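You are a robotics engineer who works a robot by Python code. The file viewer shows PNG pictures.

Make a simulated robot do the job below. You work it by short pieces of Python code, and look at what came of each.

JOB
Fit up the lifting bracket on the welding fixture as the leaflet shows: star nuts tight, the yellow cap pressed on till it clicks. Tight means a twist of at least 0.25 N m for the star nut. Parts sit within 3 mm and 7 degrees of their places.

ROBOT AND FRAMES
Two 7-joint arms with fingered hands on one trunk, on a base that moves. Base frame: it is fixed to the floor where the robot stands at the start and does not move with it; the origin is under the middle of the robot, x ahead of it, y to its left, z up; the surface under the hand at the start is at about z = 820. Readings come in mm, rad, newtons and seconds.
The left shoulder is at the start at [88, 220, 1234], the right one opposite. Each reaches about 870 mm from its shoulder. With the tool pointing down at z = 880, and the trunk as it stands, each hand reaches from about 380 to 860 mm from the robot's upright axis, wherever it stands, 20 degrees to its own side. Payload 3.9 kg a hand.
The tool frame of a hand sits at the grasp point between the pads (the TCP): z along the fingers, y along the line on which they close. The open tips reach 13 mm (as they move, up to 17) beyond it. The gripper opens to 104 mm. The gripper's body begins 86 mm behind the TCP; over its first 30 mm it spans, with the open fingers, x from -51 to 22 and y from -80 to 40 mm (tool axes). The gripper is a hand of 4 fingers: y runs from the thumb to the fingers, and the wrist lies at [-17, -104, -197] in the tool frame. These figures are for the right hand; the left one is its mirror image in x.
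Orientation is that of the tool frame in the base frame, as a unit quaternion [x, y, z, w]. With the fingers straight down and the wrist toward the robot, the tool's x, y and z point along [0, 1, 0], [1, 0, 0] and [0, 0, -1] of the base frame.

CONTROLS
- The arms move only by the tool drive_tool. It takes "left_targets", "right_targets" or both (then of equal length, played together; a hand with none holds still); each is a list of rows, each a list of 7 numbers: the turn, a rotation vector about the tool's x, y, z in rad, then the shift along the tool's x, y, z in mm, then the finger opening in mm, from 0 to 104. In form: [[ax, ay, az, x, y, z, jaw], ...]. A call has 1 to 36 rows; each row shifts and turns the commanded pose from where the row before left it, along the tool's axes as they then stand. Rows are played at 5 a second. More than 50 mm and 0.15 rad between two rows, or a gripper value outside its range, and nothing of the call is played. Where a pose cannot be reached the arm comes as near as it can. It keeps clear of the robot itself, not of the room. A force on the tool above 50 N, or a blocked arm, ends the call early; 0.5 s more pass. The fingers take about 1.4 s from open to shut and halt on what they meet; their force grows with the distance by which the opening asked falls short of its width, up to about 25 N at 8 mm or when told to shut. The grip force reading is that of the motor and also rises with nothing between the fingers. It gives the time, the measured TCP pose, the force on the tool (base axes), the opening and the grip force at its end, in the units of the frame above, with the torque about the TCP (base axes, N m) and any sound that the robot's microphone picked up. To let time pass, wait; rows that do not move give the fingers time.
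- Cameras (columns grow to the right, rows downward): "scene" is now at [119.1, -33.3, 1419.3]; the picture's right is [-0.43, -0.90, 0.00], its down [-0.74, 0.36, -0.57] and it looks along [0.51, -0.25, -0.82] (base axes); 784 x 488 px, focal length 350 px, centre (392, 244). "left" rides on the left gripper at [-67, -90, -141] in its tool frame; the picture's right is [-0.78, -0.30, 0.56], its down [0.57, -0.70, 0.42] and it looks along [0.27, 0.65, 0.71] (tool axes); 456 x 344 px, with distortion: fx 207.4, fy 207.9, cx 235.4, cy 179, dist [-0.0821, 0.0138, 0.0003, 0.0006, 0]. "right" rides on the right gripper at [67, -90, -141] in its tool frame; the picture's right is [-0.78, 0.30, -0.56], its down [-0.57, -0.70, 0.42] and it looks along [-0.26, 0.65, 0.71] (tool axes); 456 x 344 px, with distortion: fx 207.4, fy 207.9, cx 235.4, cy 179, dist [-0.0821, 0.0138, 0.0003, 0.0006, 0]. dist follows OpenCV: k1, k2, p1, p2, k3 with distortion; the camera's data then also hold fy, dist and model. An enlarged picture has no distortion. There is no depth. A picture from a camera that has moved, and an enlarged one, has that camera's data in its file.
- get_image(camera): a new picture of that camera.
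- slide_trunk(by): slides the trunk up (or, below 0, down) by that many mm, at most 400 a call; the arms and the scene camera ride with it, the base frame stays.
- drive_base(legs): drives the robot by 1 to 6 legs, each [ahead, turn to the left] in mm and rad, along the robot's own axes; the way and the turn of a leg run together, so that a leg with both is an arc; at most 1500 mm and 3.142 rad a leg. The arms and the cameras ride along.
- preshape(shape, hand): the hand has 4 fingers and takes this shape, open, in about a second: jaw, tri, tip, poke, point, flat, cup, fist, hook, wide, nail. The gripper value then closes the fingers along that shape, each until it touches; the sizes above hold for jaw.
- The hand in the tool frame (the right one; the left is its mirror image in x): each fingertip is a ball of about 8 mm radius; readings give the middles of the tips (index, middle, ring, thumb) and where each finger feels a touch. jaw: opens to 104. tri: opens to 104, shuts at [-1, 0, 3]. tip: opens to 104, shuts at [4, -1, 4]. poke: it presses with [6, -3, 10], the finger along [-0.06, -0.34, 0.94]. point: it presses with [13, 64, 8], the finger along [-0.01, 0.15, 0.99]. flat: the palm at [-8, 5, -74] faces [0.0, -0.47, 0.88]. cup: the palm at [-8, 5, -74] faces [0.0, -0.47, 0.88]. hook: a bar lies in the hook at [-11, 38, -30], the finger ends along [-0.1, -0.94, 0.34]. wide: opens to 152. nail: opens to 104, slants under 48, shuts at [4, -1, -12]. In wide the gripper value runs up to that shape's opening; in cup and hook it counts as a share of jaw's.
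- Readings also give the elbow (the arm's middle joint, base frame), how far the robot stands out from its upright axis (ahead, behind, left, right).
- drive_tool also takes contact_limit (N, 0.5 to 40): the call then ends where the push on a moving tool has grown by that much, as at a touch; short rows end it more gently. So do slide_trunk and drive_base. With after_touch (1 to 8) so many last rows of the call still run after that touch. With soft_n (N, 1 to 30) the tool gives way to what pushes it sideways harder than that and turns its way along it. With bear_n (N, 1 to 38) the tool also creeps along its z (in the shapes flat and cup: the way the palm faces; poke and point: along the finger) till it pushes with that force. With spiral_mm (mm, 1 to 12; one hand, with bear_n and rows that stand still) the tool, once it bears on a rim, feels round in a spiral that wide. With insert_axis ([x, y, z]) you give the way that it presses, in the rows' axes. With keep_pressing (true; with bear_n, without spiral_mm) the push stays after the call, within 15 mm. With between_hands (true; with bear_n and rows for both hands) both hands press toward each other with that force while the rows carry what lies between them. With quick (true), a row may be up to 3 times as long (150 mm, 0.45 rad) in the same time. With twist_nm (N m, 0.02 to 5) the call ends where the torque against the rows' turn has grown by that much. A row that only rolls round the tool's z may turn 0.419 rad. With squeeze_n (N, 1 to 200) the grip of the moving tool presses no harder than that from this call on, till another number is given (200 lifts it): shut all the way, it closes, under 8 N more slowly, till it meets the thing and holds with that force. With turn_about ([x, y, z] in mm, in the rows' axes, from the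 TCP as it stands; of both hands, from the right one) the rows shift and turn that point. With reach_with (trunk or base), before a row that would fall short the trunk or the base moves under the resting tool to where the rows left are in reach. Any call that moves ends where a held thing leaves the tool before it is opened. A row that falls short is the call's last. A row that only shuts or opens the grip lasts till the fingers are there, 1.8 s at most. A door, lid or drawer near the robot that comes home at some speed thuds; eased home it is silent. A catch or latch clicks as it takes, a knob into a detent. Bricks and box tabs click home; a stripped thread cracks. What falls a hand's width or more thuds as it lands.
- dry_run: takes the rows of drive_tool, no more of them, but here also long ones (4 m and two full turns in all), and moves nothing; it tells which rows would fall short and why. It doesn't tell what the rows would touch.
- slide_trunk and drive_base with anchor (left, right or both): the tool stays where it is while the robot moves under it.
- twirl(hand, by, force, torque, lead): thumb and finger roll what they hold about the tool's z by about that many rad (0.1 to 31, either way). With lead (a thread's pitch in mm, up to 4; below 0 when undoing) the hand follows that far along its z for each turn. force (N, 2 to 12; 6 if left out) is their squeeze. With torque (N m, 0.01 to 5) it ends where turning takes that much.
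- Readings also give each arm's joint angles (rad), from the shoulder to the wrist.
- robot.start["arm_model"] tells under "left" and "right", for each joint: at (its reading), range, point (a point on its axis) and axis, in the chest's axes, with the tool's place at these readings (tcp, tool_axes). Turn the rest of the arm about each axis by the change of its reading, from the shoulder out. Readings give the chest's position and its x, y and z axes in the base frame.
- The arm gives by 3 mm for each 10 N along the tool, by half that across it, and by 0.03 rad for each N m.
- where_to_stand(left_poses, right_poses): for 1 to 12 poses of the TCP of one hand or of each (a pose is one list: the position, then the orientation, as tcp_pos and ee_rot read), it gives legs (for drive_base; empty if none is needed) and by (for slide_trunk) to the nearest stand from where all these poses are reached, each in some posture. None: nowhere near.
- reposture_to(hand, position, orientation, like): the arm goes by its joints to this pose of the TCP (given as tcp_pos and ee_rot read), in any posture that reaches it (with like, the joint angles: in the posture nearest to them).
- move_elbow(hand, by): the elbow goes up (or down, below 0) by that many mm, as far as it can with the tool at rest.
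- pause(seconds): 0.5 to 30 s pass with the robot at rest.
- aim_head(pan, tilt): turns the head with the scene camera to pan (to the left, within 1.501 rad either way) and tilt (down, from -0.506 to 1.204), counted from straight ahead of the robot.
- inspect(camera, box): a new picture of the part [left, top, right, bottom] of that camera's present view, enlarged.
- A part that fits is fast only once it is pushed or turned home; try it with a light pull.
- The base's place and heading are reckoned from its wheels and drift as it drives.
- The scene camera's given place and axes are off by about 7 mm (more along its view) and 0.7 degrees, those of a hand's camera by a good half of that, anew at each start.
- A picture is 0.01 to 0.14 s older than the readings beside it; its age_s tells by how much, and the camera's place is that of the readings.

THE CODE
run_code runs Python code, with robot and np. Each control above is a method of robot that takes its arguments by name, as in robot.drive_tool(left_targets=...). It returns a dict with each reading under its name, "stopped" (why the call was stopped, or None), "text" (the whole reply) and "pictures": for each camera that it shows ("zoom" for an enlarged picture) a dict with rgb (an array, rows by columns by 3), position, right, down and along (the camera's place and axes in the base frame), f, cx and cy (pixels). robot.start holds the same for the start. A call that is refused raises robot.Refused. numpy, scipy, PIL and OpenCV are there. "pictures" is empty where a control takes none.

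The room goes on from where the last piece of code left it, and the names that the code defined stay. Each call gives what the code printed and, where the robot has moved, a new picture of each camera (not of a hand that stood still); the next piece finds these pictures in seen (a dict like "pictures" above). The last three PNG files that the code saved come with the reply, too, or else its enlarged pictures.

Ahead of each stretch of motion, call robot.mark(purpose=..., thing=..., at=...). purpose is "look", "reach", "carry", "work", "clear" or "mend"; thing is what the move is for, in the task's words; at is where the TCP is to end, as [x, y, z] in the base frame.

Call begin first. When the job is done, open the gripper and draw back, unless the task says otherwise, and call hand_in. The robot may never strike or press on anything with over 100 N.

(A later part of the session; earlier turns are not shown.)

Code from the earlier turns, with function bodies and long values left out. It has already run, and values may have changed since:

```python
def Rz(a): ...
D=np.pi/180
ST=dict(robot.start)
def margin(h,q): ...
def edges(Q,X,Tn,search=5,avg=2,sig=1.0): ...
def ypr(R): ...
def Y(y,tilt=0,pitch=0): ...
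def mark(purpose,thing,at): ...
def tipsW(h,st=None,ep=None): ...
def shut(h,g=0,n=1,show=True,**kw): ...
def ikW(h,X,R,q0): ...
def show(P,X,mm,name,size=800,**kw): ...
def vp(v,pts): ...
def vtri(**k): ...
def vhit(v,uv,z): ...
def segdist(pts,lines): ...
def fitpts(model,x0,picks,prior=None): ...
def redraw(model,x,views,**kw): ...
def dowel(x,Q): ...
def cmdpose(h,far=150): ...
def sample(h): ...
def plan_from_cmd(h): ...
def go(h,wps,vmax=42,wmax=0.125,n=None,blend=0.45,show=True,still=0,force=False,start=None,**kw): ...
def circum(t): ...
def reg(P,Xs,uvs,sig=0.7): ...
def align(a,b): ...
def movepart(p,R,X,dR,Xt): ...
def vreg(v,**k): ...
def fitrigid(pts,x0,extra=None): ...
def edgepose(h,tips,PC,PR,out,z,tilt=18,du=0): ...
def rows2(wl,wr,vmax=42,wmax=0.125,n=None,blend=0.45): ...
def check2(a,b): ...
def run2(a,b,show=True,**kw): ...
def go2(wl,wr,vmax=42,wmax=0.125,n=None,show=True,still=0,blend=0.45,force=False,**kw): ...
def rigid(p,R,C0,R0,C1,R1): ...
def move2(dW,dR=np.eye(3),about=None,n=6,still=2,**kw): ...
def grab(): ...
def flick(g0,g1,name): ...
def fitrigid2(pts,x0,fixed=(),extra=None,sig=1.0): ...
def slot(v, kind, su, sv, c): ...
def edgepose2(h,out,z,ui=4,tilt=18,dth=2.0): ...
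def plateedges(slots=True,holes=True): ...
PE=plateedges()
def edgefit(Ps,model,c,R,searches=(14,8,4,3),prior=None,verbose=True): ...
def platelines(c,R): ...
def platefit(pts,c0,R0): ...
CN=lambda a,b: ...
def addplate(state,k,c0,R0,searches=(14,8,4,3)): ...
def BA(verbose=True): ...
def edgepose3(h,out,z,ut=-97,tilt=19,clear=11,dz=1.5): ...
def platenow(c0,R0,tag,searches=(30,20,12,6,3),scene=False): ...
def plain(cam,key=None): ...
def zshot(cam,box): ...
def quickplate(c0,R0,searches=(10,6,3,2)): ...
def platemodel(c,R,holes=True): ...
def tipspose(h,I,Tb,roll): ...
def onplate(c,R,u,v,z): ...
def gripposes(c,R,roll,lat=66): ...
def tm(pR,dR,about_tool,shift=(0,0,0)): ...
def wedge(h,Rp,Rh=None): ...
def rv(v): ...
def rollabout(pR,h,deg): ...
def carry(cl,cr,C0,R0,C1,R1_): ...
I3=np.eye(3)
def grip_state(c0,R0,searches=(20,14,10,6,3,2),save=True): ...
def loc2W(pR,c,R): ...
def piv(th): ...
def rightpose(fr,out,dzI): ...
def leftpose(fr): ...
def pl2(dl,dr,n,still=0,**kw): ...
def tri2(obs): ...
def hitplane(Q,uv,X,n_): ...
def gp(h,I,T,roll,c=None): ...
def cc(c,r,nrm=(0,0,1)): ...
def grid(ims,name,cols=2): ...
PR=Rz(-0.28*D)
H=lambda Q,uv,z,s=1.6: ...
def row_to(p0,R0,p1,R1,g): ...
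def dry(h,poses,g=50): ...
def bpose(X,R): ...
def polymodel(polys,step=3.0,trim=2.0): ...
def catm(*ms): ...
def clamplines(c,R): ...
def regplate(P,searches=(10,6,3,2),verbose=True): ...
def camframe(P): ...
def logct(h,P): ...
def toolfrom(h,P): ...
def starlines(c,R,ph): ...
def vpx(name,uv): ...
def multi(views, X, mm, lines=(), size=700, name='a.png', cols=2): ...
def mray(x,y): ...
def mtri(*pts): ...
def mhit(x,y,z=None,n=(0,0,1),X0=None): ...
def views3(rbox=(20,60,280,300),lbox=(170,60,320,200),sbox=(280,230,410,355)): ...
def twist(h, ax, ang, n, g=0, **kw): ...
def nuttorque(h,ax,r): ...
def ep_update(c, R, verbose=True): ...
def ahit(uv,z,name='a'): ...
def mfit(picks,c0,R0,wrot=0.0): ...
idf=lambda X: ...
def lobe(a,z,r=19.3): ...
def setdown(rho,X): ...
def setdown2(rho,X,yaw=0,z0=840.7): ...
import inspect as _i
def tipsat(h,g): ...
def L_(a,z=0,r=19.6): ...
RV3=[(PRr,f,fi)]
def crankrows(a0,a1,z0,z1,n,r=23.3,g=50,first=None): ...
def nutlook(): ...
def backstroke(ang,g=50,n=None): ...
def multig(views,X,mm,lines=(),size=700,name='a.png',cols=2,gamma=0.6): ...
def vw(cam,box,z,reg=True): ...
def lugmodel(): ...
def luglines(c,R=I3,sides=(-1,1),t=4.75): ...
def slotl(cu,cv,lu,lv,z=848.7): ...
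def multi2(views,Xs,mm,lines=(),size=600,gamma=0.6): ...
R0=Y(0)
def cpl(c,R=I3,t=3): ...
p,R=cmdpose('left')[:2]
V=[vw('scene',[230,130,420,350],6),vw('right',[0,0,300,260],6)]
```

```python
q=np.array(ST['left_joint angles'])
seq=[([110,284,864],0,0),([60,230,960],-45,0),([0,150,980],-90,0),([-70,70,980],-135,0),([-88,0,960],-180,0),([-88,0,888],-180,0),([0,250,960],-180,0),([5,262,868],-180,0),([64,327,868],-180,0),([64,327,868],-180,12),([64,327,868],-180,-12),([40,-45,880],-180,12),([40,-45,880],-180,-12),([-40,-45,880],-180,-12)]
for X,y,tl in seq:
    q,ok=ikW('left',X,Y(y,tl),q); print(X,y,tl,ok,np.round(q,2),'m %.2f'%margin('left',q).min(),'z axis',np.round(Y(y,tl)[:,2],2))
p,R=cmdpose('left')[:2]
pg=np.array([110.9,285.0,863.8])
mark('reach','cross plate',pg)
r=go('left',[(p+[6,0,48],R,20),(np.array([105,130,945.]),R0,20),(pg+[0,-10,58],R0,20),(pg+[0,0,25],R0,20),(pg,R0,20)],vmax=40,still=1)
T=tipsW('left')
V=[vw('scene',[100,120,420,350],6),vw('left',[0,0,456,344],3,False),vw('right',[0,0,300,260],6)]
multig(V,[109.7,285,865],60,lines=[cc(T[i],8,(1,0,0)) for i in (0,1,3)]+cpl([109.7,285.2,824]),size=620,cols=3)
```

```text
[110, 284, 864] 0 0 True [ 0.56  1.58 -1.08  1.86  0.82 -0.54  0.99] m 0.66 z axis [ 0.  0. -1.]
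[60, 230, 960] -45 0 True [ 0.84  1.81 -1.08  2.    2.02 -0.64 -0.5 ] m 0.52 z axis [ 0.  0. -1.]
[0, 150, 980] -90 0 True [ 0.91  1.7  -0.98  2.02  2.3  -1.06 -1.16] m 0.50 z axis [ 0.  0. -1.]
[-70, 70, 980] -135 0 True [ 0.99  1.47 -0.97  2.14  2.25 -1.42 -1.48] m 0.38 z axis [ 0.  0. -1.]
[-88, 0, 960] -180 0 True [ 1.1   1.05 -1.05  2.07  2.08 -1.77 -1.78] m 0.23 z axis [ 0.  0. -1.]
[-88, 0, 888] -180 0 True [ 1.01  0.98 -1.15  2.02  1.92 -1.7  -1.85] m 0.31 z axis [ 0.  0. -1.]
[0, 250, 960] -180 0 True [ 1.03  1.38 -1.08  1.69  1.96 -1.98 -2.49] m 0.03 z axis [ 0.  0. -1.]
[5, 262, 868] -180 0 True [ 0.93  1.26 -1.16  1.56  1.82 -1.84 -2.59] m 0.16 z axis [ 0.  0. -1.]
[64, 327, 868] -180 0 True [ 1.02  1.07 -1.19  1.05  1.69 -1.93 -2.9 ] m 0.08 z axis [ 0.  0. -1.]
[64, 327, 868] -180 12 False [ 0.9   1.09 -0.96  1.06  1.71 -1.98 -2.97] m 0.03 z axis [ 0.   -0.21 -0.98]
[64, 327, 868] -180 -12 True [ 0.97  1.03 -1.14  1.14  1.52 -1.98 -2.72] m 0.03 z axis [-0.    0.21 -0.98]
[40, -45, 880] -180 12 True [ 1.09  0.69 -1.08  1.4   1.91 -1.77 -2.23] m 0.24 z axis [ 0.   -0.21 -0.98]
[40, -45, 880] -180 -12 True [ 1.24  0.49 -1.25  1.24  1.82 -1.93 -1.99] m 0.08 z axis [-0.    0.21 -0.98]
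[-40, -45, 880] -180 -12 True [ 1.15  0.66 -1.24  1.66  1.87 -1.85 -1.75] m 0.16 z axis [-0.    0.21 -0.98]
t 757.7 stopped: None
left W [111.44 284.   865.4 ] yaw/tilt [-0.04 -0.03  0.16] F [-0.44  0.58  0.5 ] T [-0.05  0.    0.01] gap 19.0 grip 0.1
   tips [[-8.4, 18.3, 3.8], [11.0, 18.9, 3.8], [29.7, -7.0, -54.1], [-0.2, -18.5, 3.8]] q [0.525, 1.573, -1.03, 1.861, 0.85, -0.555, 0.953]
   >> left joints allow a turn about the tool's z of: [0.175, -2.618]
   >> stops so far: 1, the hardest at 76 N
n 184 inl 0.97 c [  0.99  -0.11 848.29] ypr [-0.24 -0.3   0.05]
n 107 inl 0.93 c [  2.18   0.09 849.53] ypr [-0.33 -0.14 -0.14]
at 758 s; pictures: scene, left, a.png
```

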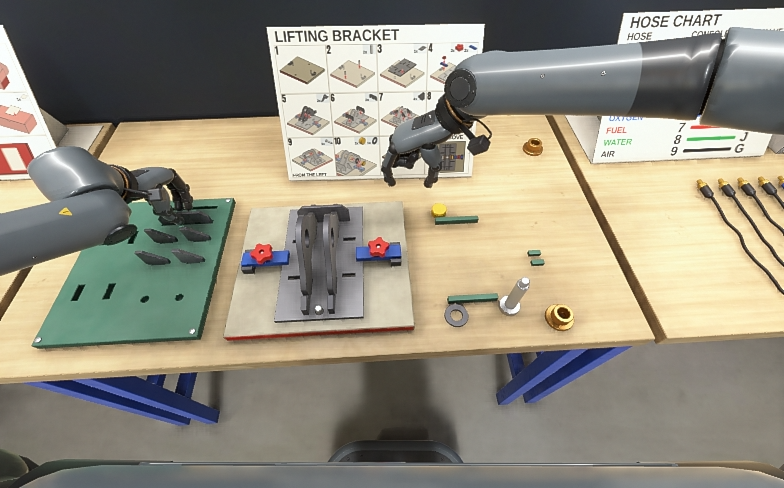

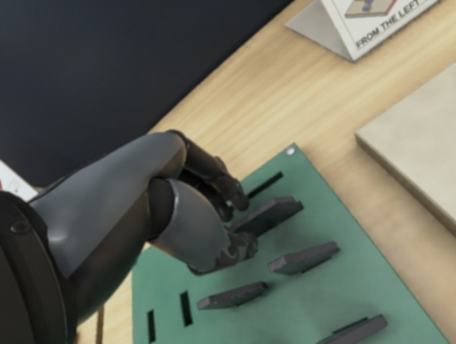

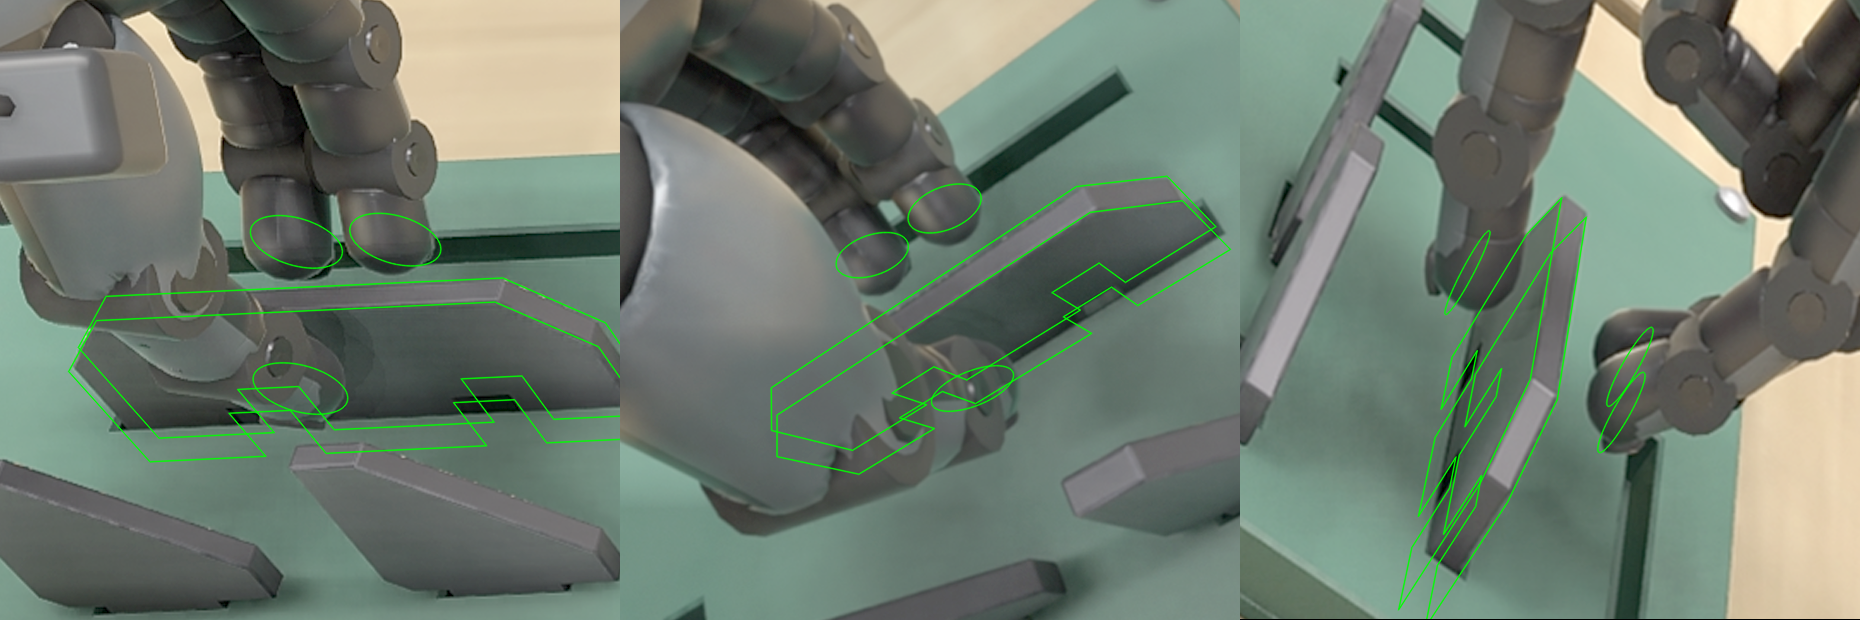

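```python
r=shut('left',0,n=5,squeeze_n=10)
assert r['left_grip_force']>5 and 'left_touch' in r
p,R=cmdpose('left')[:2]
Rc=Y(-180.28); ph=np.array([-87.8-0.7,0.5+0.5,863.8+(848.7-824)+36])
mark('carry','cross plate',ph-[0,0,36])
r=go('left',[(p+[0,0,22],R,0)],vmax=11,show=False)
assert 'left_touch' in r
r=go('left',[(p+[-5,-5,78],Y(-10),0),(np.array([0,200,955.]),Y(-85),0),(np.array([-100,100,950.]),Y(-160),0),(ph+[-6,5,16],Rc,0),(ph,Rc,0)],vmax=32,wmax=0.135,still=1)
V=[vw('scene',[230,130,420,350],6),vw('left',[0,0,456,344],4),vw('right',[0,0,300,260],6)]
multig(V,[-88,0,890],65,lines=cpl([-87.8,0.5,884.7],PR),size=620,cols=3)
```

```text
t 760.1 stopped: None
left W [111.52 283.81 865.2 ] yaw/tilt [-0.04  0.06  0.09] F [-0.44 -0.81 -0.8 ] T [-0.01  0.04 -0.03] gap 0.2 grip 10.2
   tips [[-6.5, 7.7, 4.1], [11.1, 7.7, 3.2], [29.9, -4.8, -64.2], [-0.1, -9.6, 3.0]] q [0.525, 1.573, -1.03, 1.861, 0.848, -0.555, 0.955]
   >> left_mean force: [-0.28, -0.01, 0.23]
   >> left_touch: [[-6.9, 3.2, 2.9], [11.9, 2.5, 3.7], -, [0.7, -3.0, 3.5]]
   >> right_mean force: [-0.13, -0.13, 0.15]
   >> left joints allow a turn about the tool's z of: [0.175, -2.618]
   >> stops so far: 1, the hardest at 76 N
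t 767.3 stopped: None
left W [-89.01  -0.05 925.1 ] yaw/tilt [-179.88   -0.04   -0.25] F [-0.09 -0.04 -1.9 ] T [-0.02 -0.02 -0.01] gap 0.3 grip 10.3
   tips [[-6.5, 7.7, 4.1], [11.1, 7.7, 3.2], [29.9, -4.8, -64.2], [-0.3, -10.1, 3.1]] q [1.011, 1.005, -1.037, 2.059, 1.997, -1.78, -1.792]
   >> left_touch: [[-8.7, 3.2, 3.4], [10.5, 2.1, 4.6], -, [0.1, -4.5, 2.8]]
   >> left joints allow a turn about the tool's z of: [1.571, -1.745]
   >> stops so far: 1, the hardest at 76 N
n 157 inl 0.87 c [  0.74  -0.22 849.34] ypr [-0.31 -0.63  0.77]
n 58 inl 0.98 c [  1.17   0.51 847.55] ypr [-0.14  0.56 -0.09]
n 104 inl 0.89 c [  2.16   0.03 849.37] ypr [-0.4  -0.22 -0.23]
at 767 s; pictures: scene, left, a.png
```

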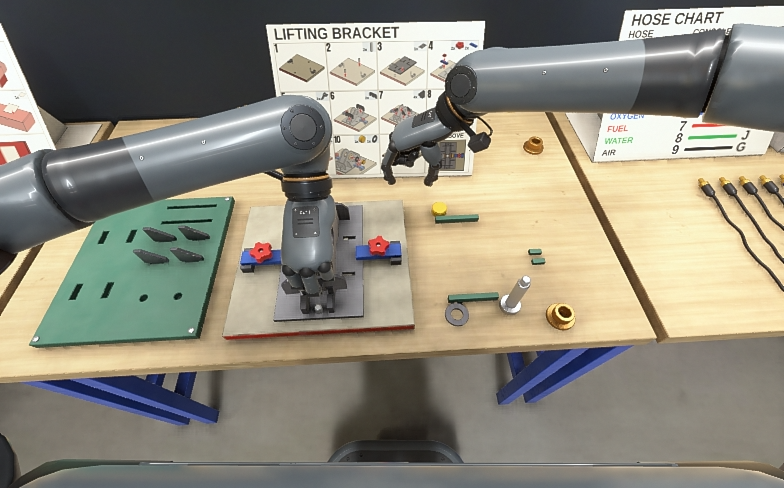

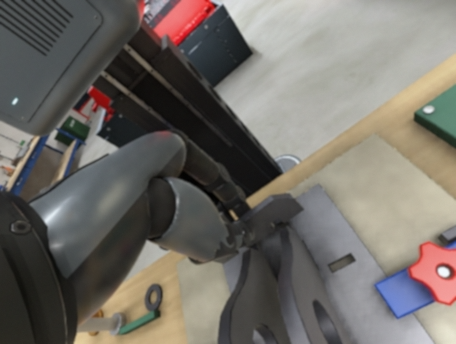

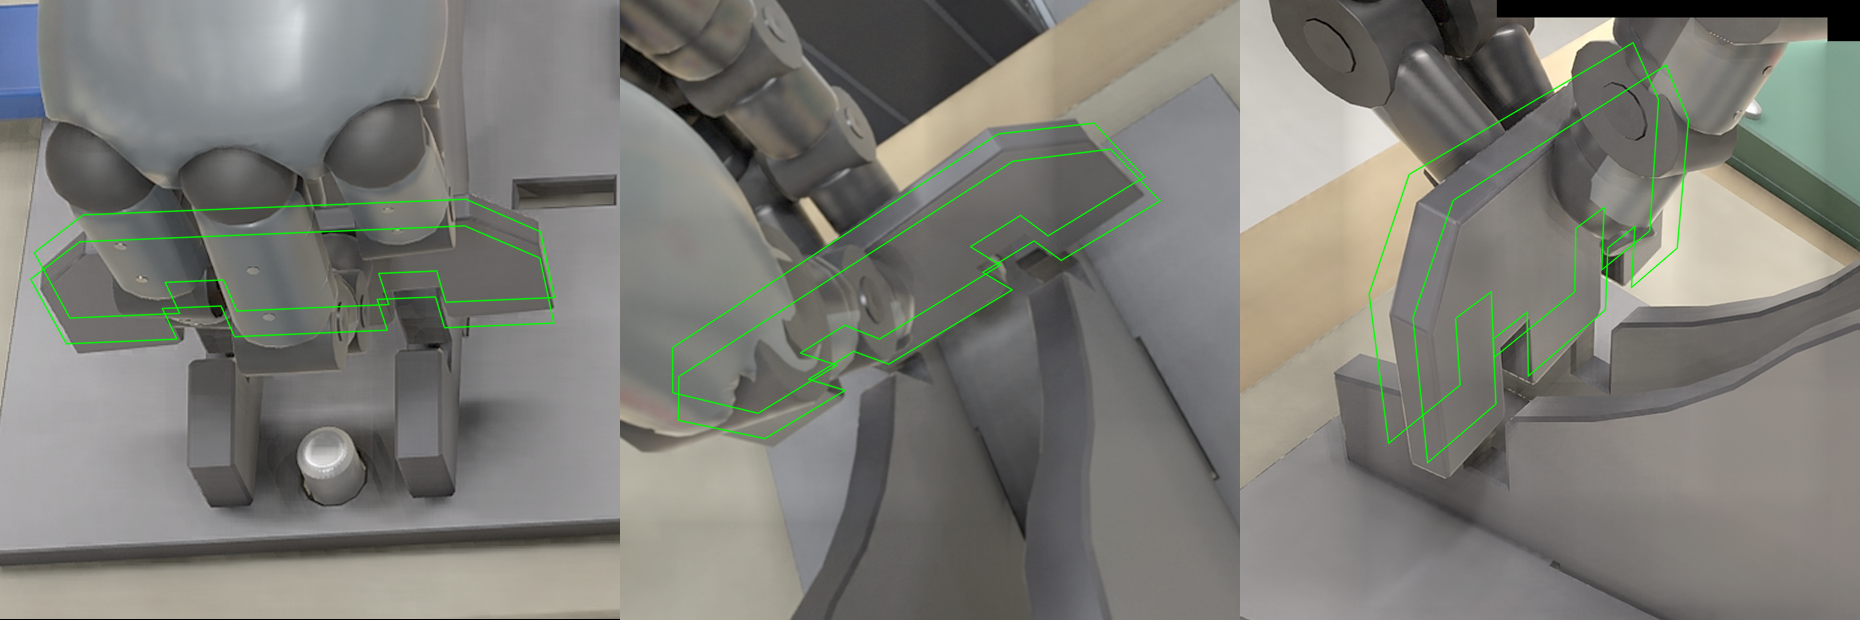

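```python
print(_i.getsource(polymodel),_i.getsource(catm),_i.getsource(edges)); print(PE[0].shape)
multi2(V,[[-88,28,885],[-88,-28,885]],38,size=620)
```

```text
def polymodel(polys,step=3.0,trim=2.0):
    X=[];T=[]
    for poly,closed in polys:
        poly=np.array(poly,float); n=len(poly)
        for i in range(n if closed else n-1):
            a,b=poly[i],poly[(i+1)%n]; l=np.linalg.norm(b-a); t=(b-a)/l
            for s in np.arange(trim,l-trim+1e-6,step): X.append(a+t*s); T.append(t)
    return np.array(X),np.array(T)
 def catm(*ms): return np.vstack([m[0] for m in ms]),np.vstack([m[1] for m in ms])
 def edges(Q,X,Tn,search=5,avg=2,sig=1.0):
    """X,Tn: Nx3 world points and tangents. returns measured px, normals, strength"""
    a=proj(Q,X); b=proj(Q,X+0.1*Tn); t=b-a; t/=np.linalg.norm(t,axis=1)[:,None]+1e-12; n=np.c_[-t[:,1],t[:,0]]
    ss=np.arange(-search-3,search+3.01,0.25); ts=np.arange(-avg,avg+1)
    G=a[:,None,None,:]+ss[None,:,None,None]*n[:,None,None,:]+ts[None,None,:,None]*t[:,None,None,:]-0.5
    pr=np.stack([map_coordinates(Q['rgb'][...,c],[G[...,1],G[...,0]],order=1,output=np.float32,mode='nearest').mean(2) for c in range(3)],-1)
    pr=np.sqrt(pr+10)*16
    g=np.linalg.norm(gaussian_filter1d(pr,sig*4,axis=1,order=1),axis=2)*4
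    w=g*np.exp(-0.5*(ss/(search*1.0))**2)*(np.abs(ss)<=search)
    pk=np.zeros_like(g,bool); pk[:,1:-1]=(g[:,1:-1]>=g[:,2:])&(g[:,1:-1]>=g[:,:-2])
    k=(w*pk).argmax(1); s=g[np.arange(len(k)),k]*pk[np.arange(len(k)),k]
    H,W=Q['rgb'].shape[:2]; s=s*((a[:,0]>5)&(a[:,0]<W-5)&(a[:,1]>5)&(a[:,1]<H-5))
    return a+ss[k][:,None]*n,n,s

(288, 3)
at 767 s; pictures: a.png
```

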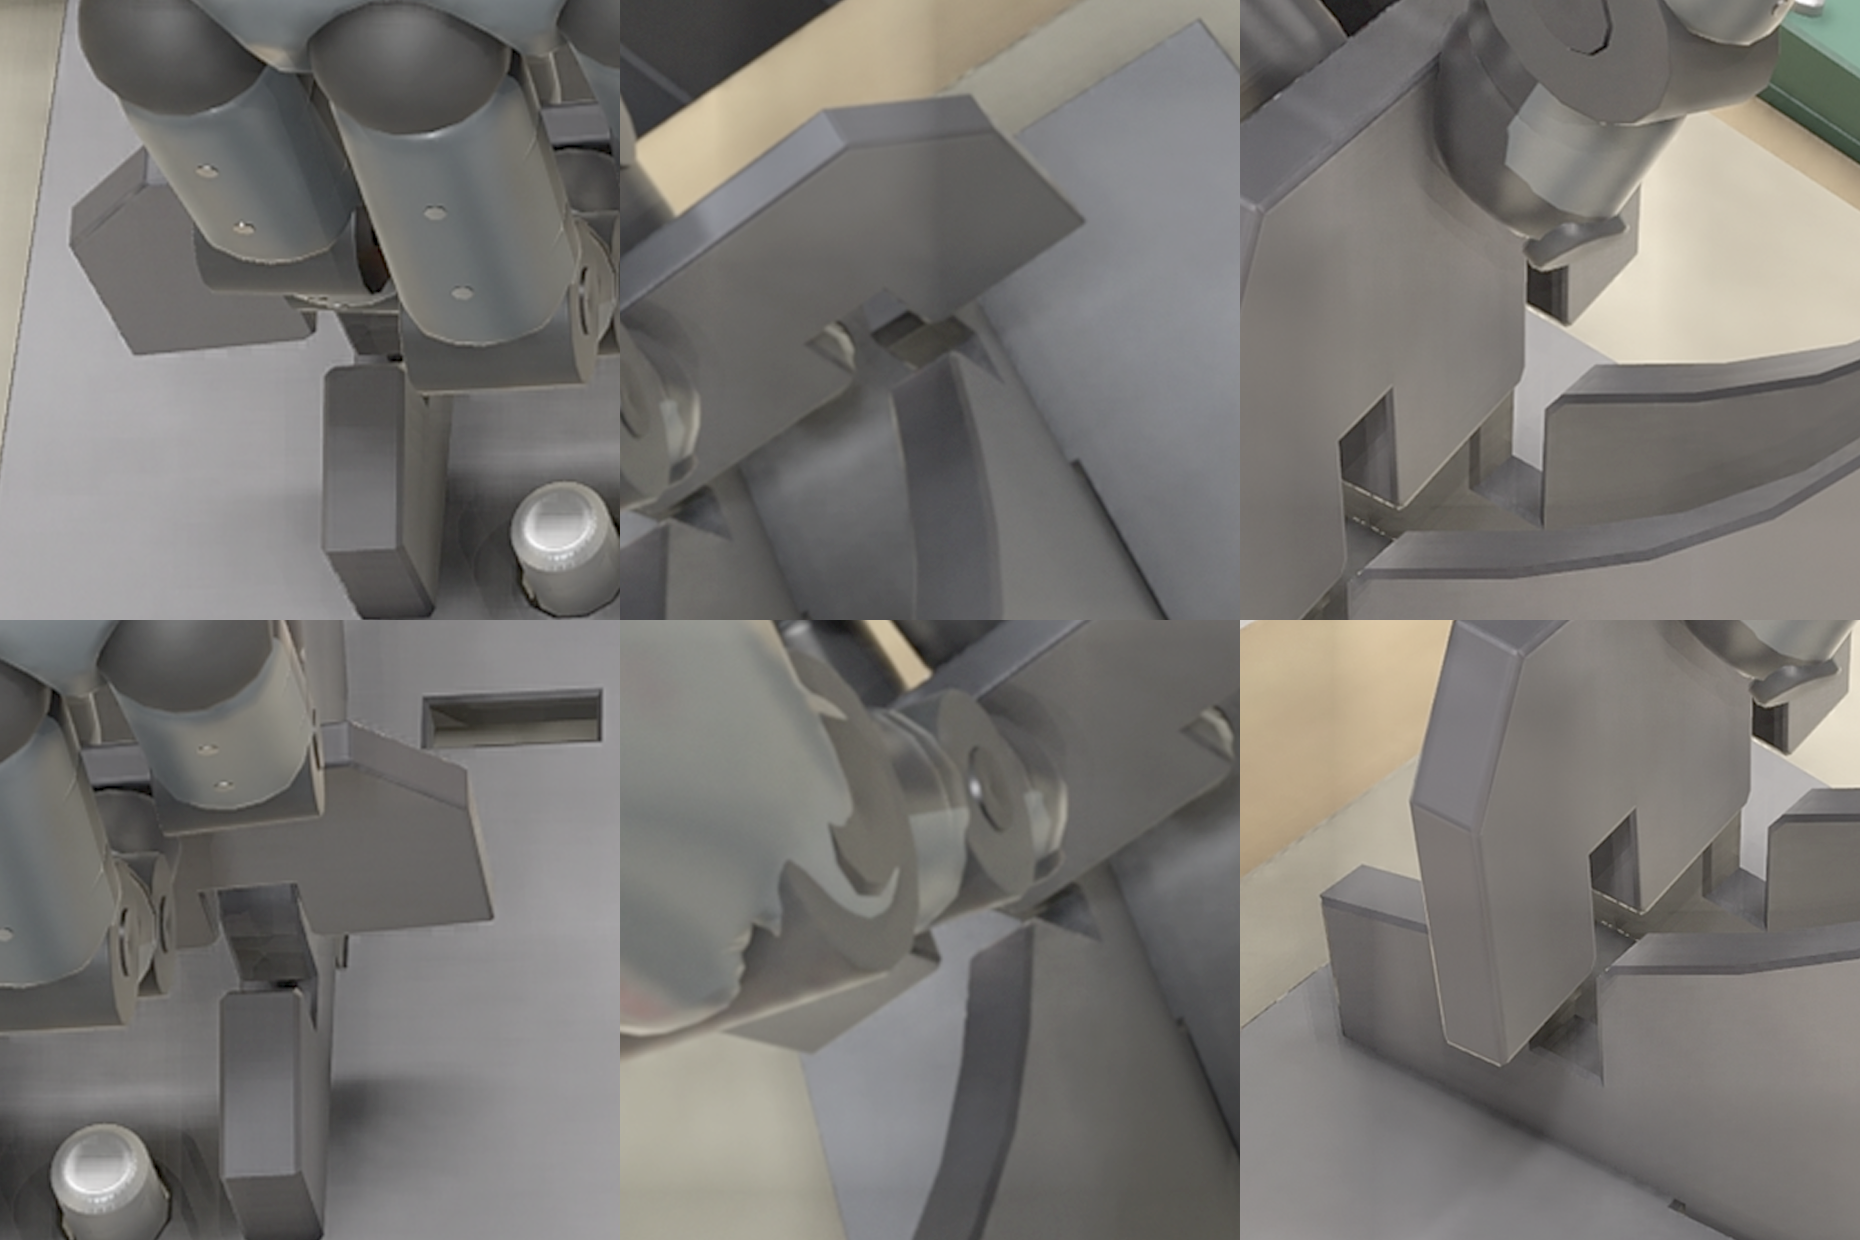

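```python
pk=[([-3,50,0],(135,354)),([-3,50,30],(70,248)),([-3,-50,0],(493,918)),([-3,-50,30],(469,808)),([-3,-38,44],(350,760)),([-3,-28,14.5],(298,883)),([-3,-16,14.5],(199,890)),
([3,50,0],(1085,221)),([3,50,30],(990,132)),([3,38,44],(847,148)),([3,-50,0],(813,1053)),([3,16,14.5],(806,342)),([3,28,14.5],(886,287)),
([3,-50,0],(1503,1065)),([-3,-50,0],(1445,1044)),([3,-50,30],(1477,830)),([-3,-50,30],(1411,803)),([3,-38,44],(1522,655)),([3,-28,14.5],(1590,854)),([3,-16,14.5],(1636,808)),([3,50,0],(1639,255))]
cl,Rl=mfit(pk,np.array([-88,0,884.]),I3)
print(mtri((316,1030),(1603,1085)),mhit(316,1030,863),mhit(1603,1085,863),mhit(1530,1048,863))
print(mhit(1543,527,863),mhit(1470,490,863),mhit(1005,382,863),mhit(1102,941,863))
print(cmdpose('left')[0],ypr(cmdpose('left')[1]))
```

```text
fit [-87.51  -0.43 884.21] [ 3.24 -0.75  0.65] res [0.81 0.13 0.8  0.76 1.18 0.73 0.89 0.16 0.53 0.4  1.36 0.89 0.54 0.58 0.99 0.48 0.79 1.02 0.46 0.27 1.01]
(array([-87.02, -23.79, 858.43]), array([2.15, 2.15])) [-90.92 -26.05 863.  ] [-83.92 -25.98 863.  ] [-92.14 -25.9  863.  ]
[-83.64  17.95 863.  ] [-91.57  17.4  863.  ] [-84.04  27.72 863.  ] [-84.44 -16.25 863.  ]
[-88.8    1.3  924.73] [179.73  -0.11  -0.11]
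at 767 s; pictures: scene
```

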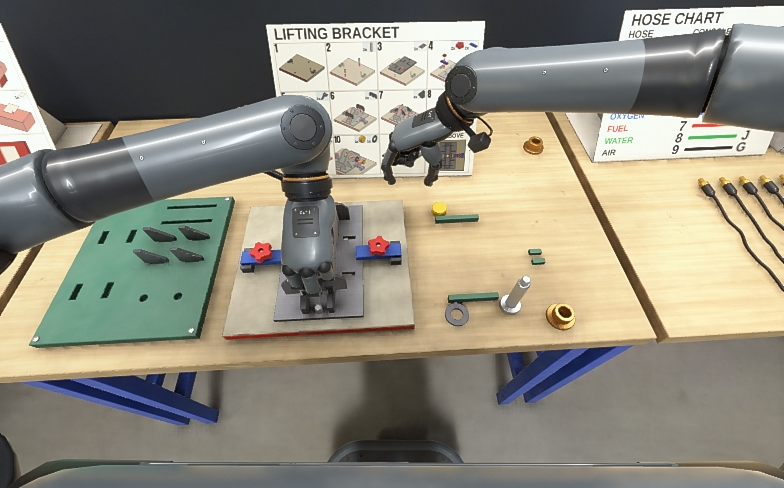

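```python
p,R=cmdpose('left')[:2]
dR=Rz(-0.35*D)@Rl.T
p1,R1=movepart(p,R,cl,dR,[-87.8,0.75,879.5]); print(p1,ypr(R1))
mark('carry','cross plate',p1-[0,0,31])
r=go('left',[(p1,R1,0),(p1-[0,0,31],R1,0)],vmax=4.5,wmax=0.025,n=12,contact_limit=5,blend=0.2)
print(cmdpose('left')[0]-p1)
V=[vw('scene',[230,130,420,350],6),vw('left',[0,0,456,344],4),vw('right',[0,0,300,260],6)]
multig(V,[-88,0,870],62,lines=cpl([-87.8,0.75,848.7],PR),size=620,cols=3)
```

```text
[-88.45   3.01 920.01] [176.15   0.58  -0.81]
t 770.2 stopped: None
left W [-88.07   2.24 890.5 ] yaw/tilt [176.34   0.9   -0.71] F [-0.24  0.34  0.8 ] T [0.01 0.03 0.01] gap 1.0 grip 10.4
   tips [[-6.9, 7.6, 3.1], [10.8, 5.7, 2.1], [29.9, -4.8, -64.2], [-0.1, -5.1, 2.3]] q [0.967, 0.967, -1.082, 2.021, 1.913, -1.775, -1.894]
   >> left_touch: [[-7.1, 4.4, 3.6], [11.1, 3.5, 4.6], -, [0.9, -2.0, 2.1]]
   >> left joints allow a turn about the tool's z of: [1.571, -1.92]
   >> stops so far: 1, the hardest at 76 N
[  0.37  -0.52 -31.13]
n 157 inl 0.90 c [ -0.08  -0.24 850.06] ypr [-0.24 -0.06  0.07]
n 61 inl 0.95 c [  0.59  -1.16 849.14] ypr [-0.22  0.88 -0.35]
n 105 inl 0.90 c [  2.09   0.13 849.54] ypr [-0.32 -0.16 -0.13]
at 770 s; pictures: scene, left, a.png
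```

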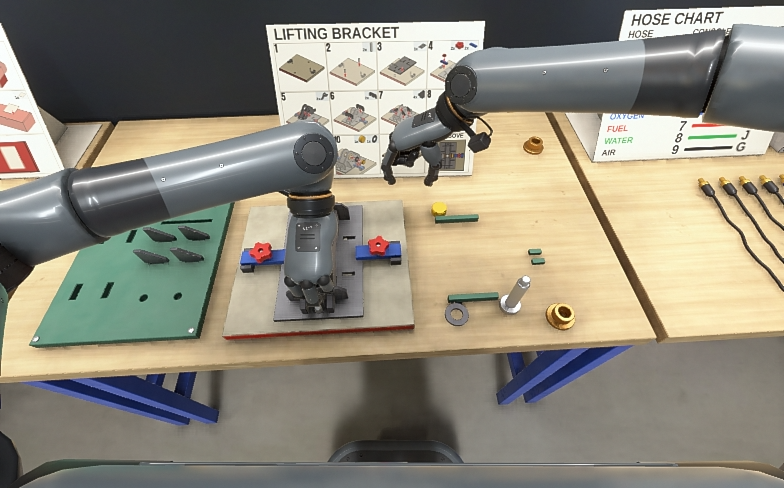

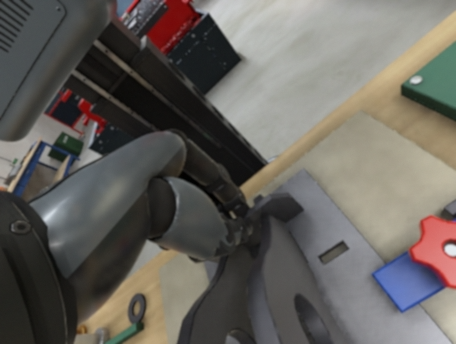

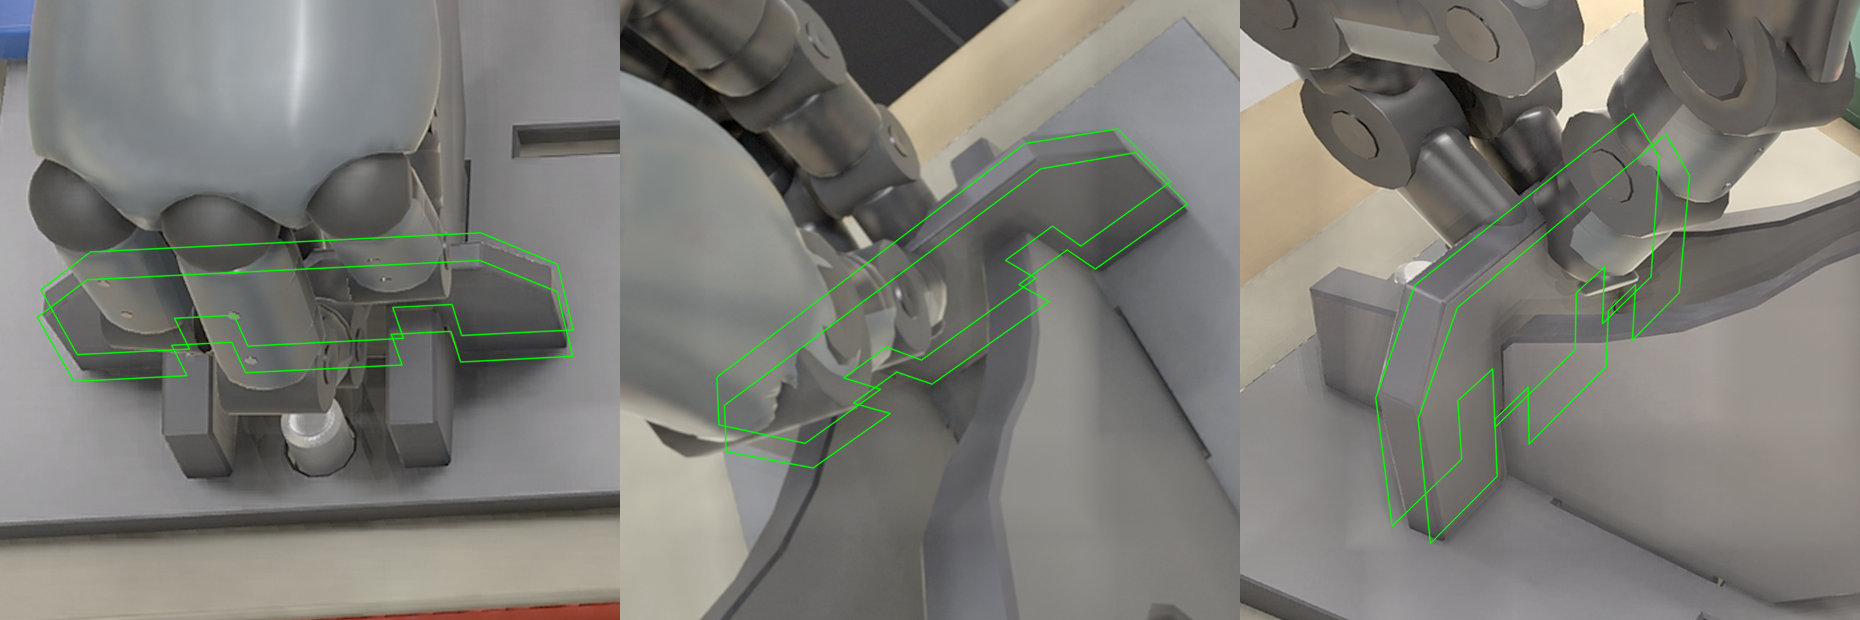

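```python
p,R=cmdpose('left')[:2]
mark('clear','cross plate',p+[0,0,40])
r=shut('left',0,n=2,squeeze_n=2,show=False); print(r['stopped'])
r=shut('left',20,n=2)
V=[vw('scene',[100,130,420,350],6),vw('left',[0,0,456,344],4),vw('right',[0,0,300,260],6)]
multig([V[2],V[0]],[-88,-35,870],36,lines=[],size=800,cols=2)
```

```text
None
t 772.4 stopped: None
left W [-87.8    2.66 890.5 ] yaw/tilt [176.34   0.9   -0.71] F [ 0.25  0.74 -0.3 ] T [ 0.02 -0.    0.04] gap 20.2 grip 0.1
   tips [[-7.7, 18.3, 4.3], [10.8, 17.0, 3.7], [30.1, -7.4, -53.6], [0.5, -18.3, 3.0]] q [0.965, 0.967, -1.084, 2.021, 1.911, -1.775, -1.894]
   >> left_mean force: [-0.09, -0.09, 0.65]
   >> right_mean force: [-0.26, -0.05, 0.05]
   >> left joints allow a turn about the tool's z of: [1.571, -1.92]
   >> stops so far: 1, the hardest at 76 N
n 146 inl 0.95 c [ -0.85  -0.33 850.88] ypr [-0.16  0.2  -0.36]
n 54 inl 0.87 c [  1.2   -0.4  850.58] ypr [-0.25 -1.66 -1.26]
n 108 inl 0.94 c [  2.1    0.01 849.47] ypr [-0.35 -0.19 -0.17]
at 772 s; pictures: scene, left, a.png
```

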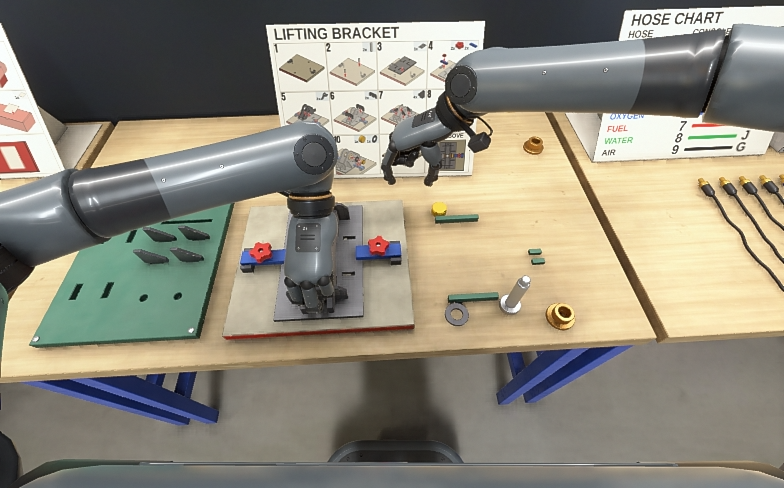

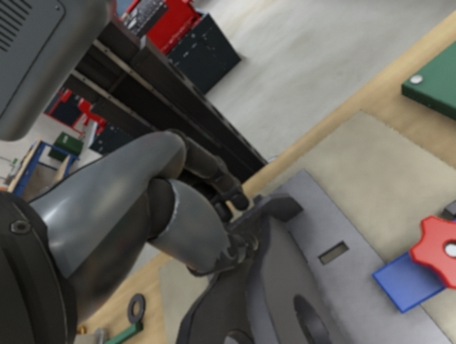

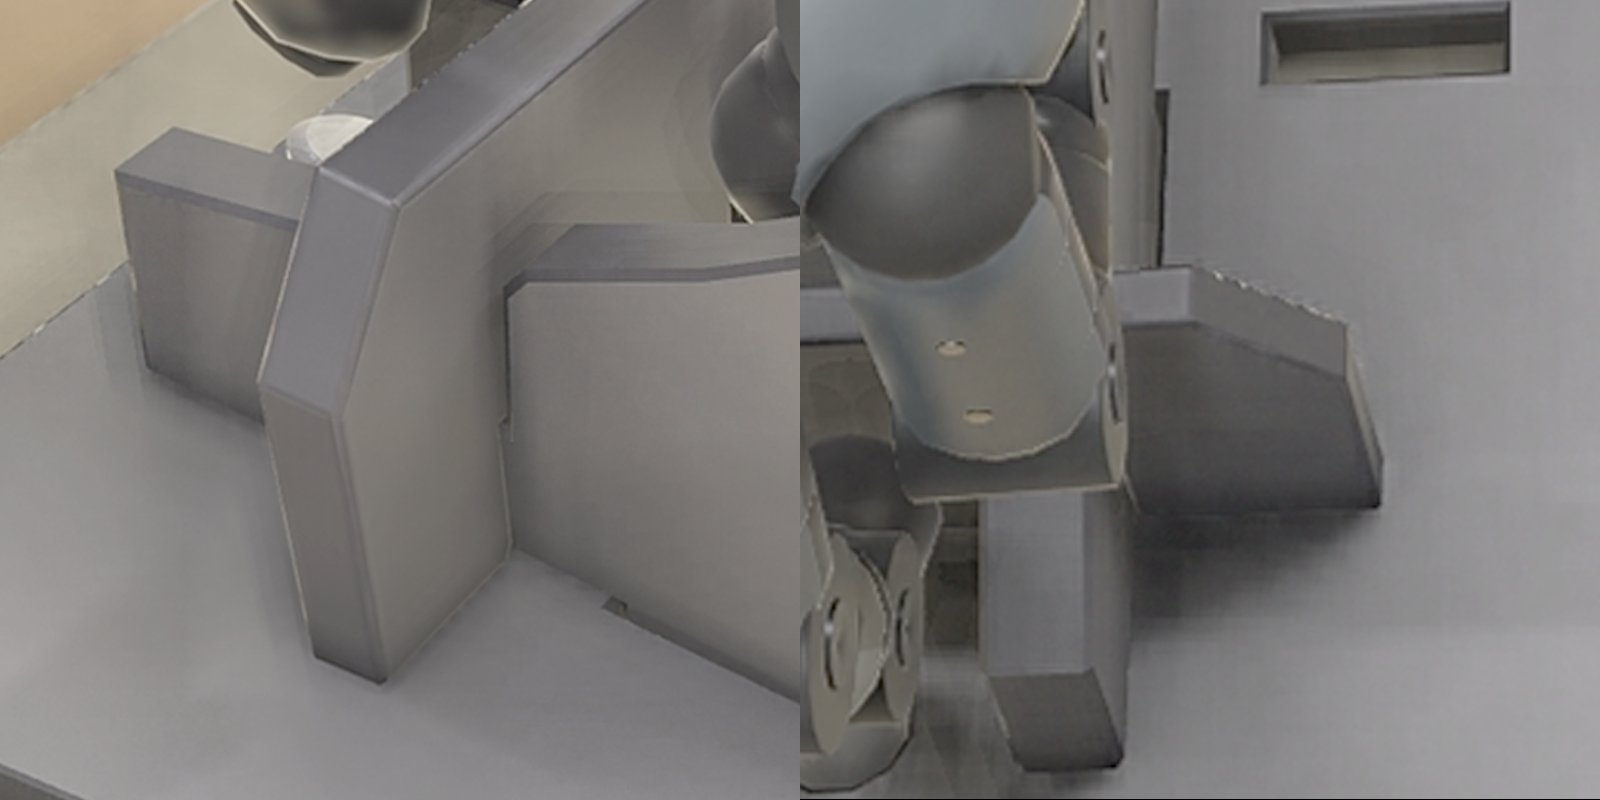

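```python
def pv(uv,v): return np.round(mhit(*uv,n=(0,1,0),X0=(0,v,0)),1)
print('bot far',pv((385,683),-49.3),'bot near',pv((314,656),-49.3),'sh far',pv((336,420),-49.3),'sh near',pv((260,385),-49.3),'top far',pv((395,207),-37.3),'top near',pv((319,171),-37.3))
print(mhit(385,683,848.7),mhit(314,656,848.7))
print('lug end',pv((147,370),-26.3),pv((116,175),-26.3),'notch',pv((512,442),-26.3),pv((507,292),-26.3))
print(mtri((314,656),(1379,506)),mtri((260,385),(1346,376)),mtri((319,171),(1196,322)))
```

```text
bot far [-83.4 -49.3 850. ] bot near [-88.9 -49.3 849.3] sh far [-85.3 -49.3 879.1] sh near [-90.6 -49.3 878.8] top far [-86.1 -37.3 892.6] top near [-91.4 -37.3 892.2]
[-83.96 -48.2  848.7 ] [-89.21 -48.77 848.7 ]
lug end [-113.1  -26.3  849.6] [-113.   -26.3  870.5] notch [-83.6 -26.3 862.7] [-83.6 -26.3 879.6]
(array([-89.15, -48.75, 848.76]), array([0.07, 0.07])) (array([-90.77, -49.09, 878.51]), array([0.09, 0.09])) (array([-91.54, -37.53, 892.09]), array([0.29, 0.29]))
at 772 s; pictures: none, as the robot has not moved
```

```python
multig([RV3[2],RV3[0],RV3[1],RV3[3]],[35,282,855],72,size=850,cols=2)
```

```text
at 772 s; pictures: a.png
```

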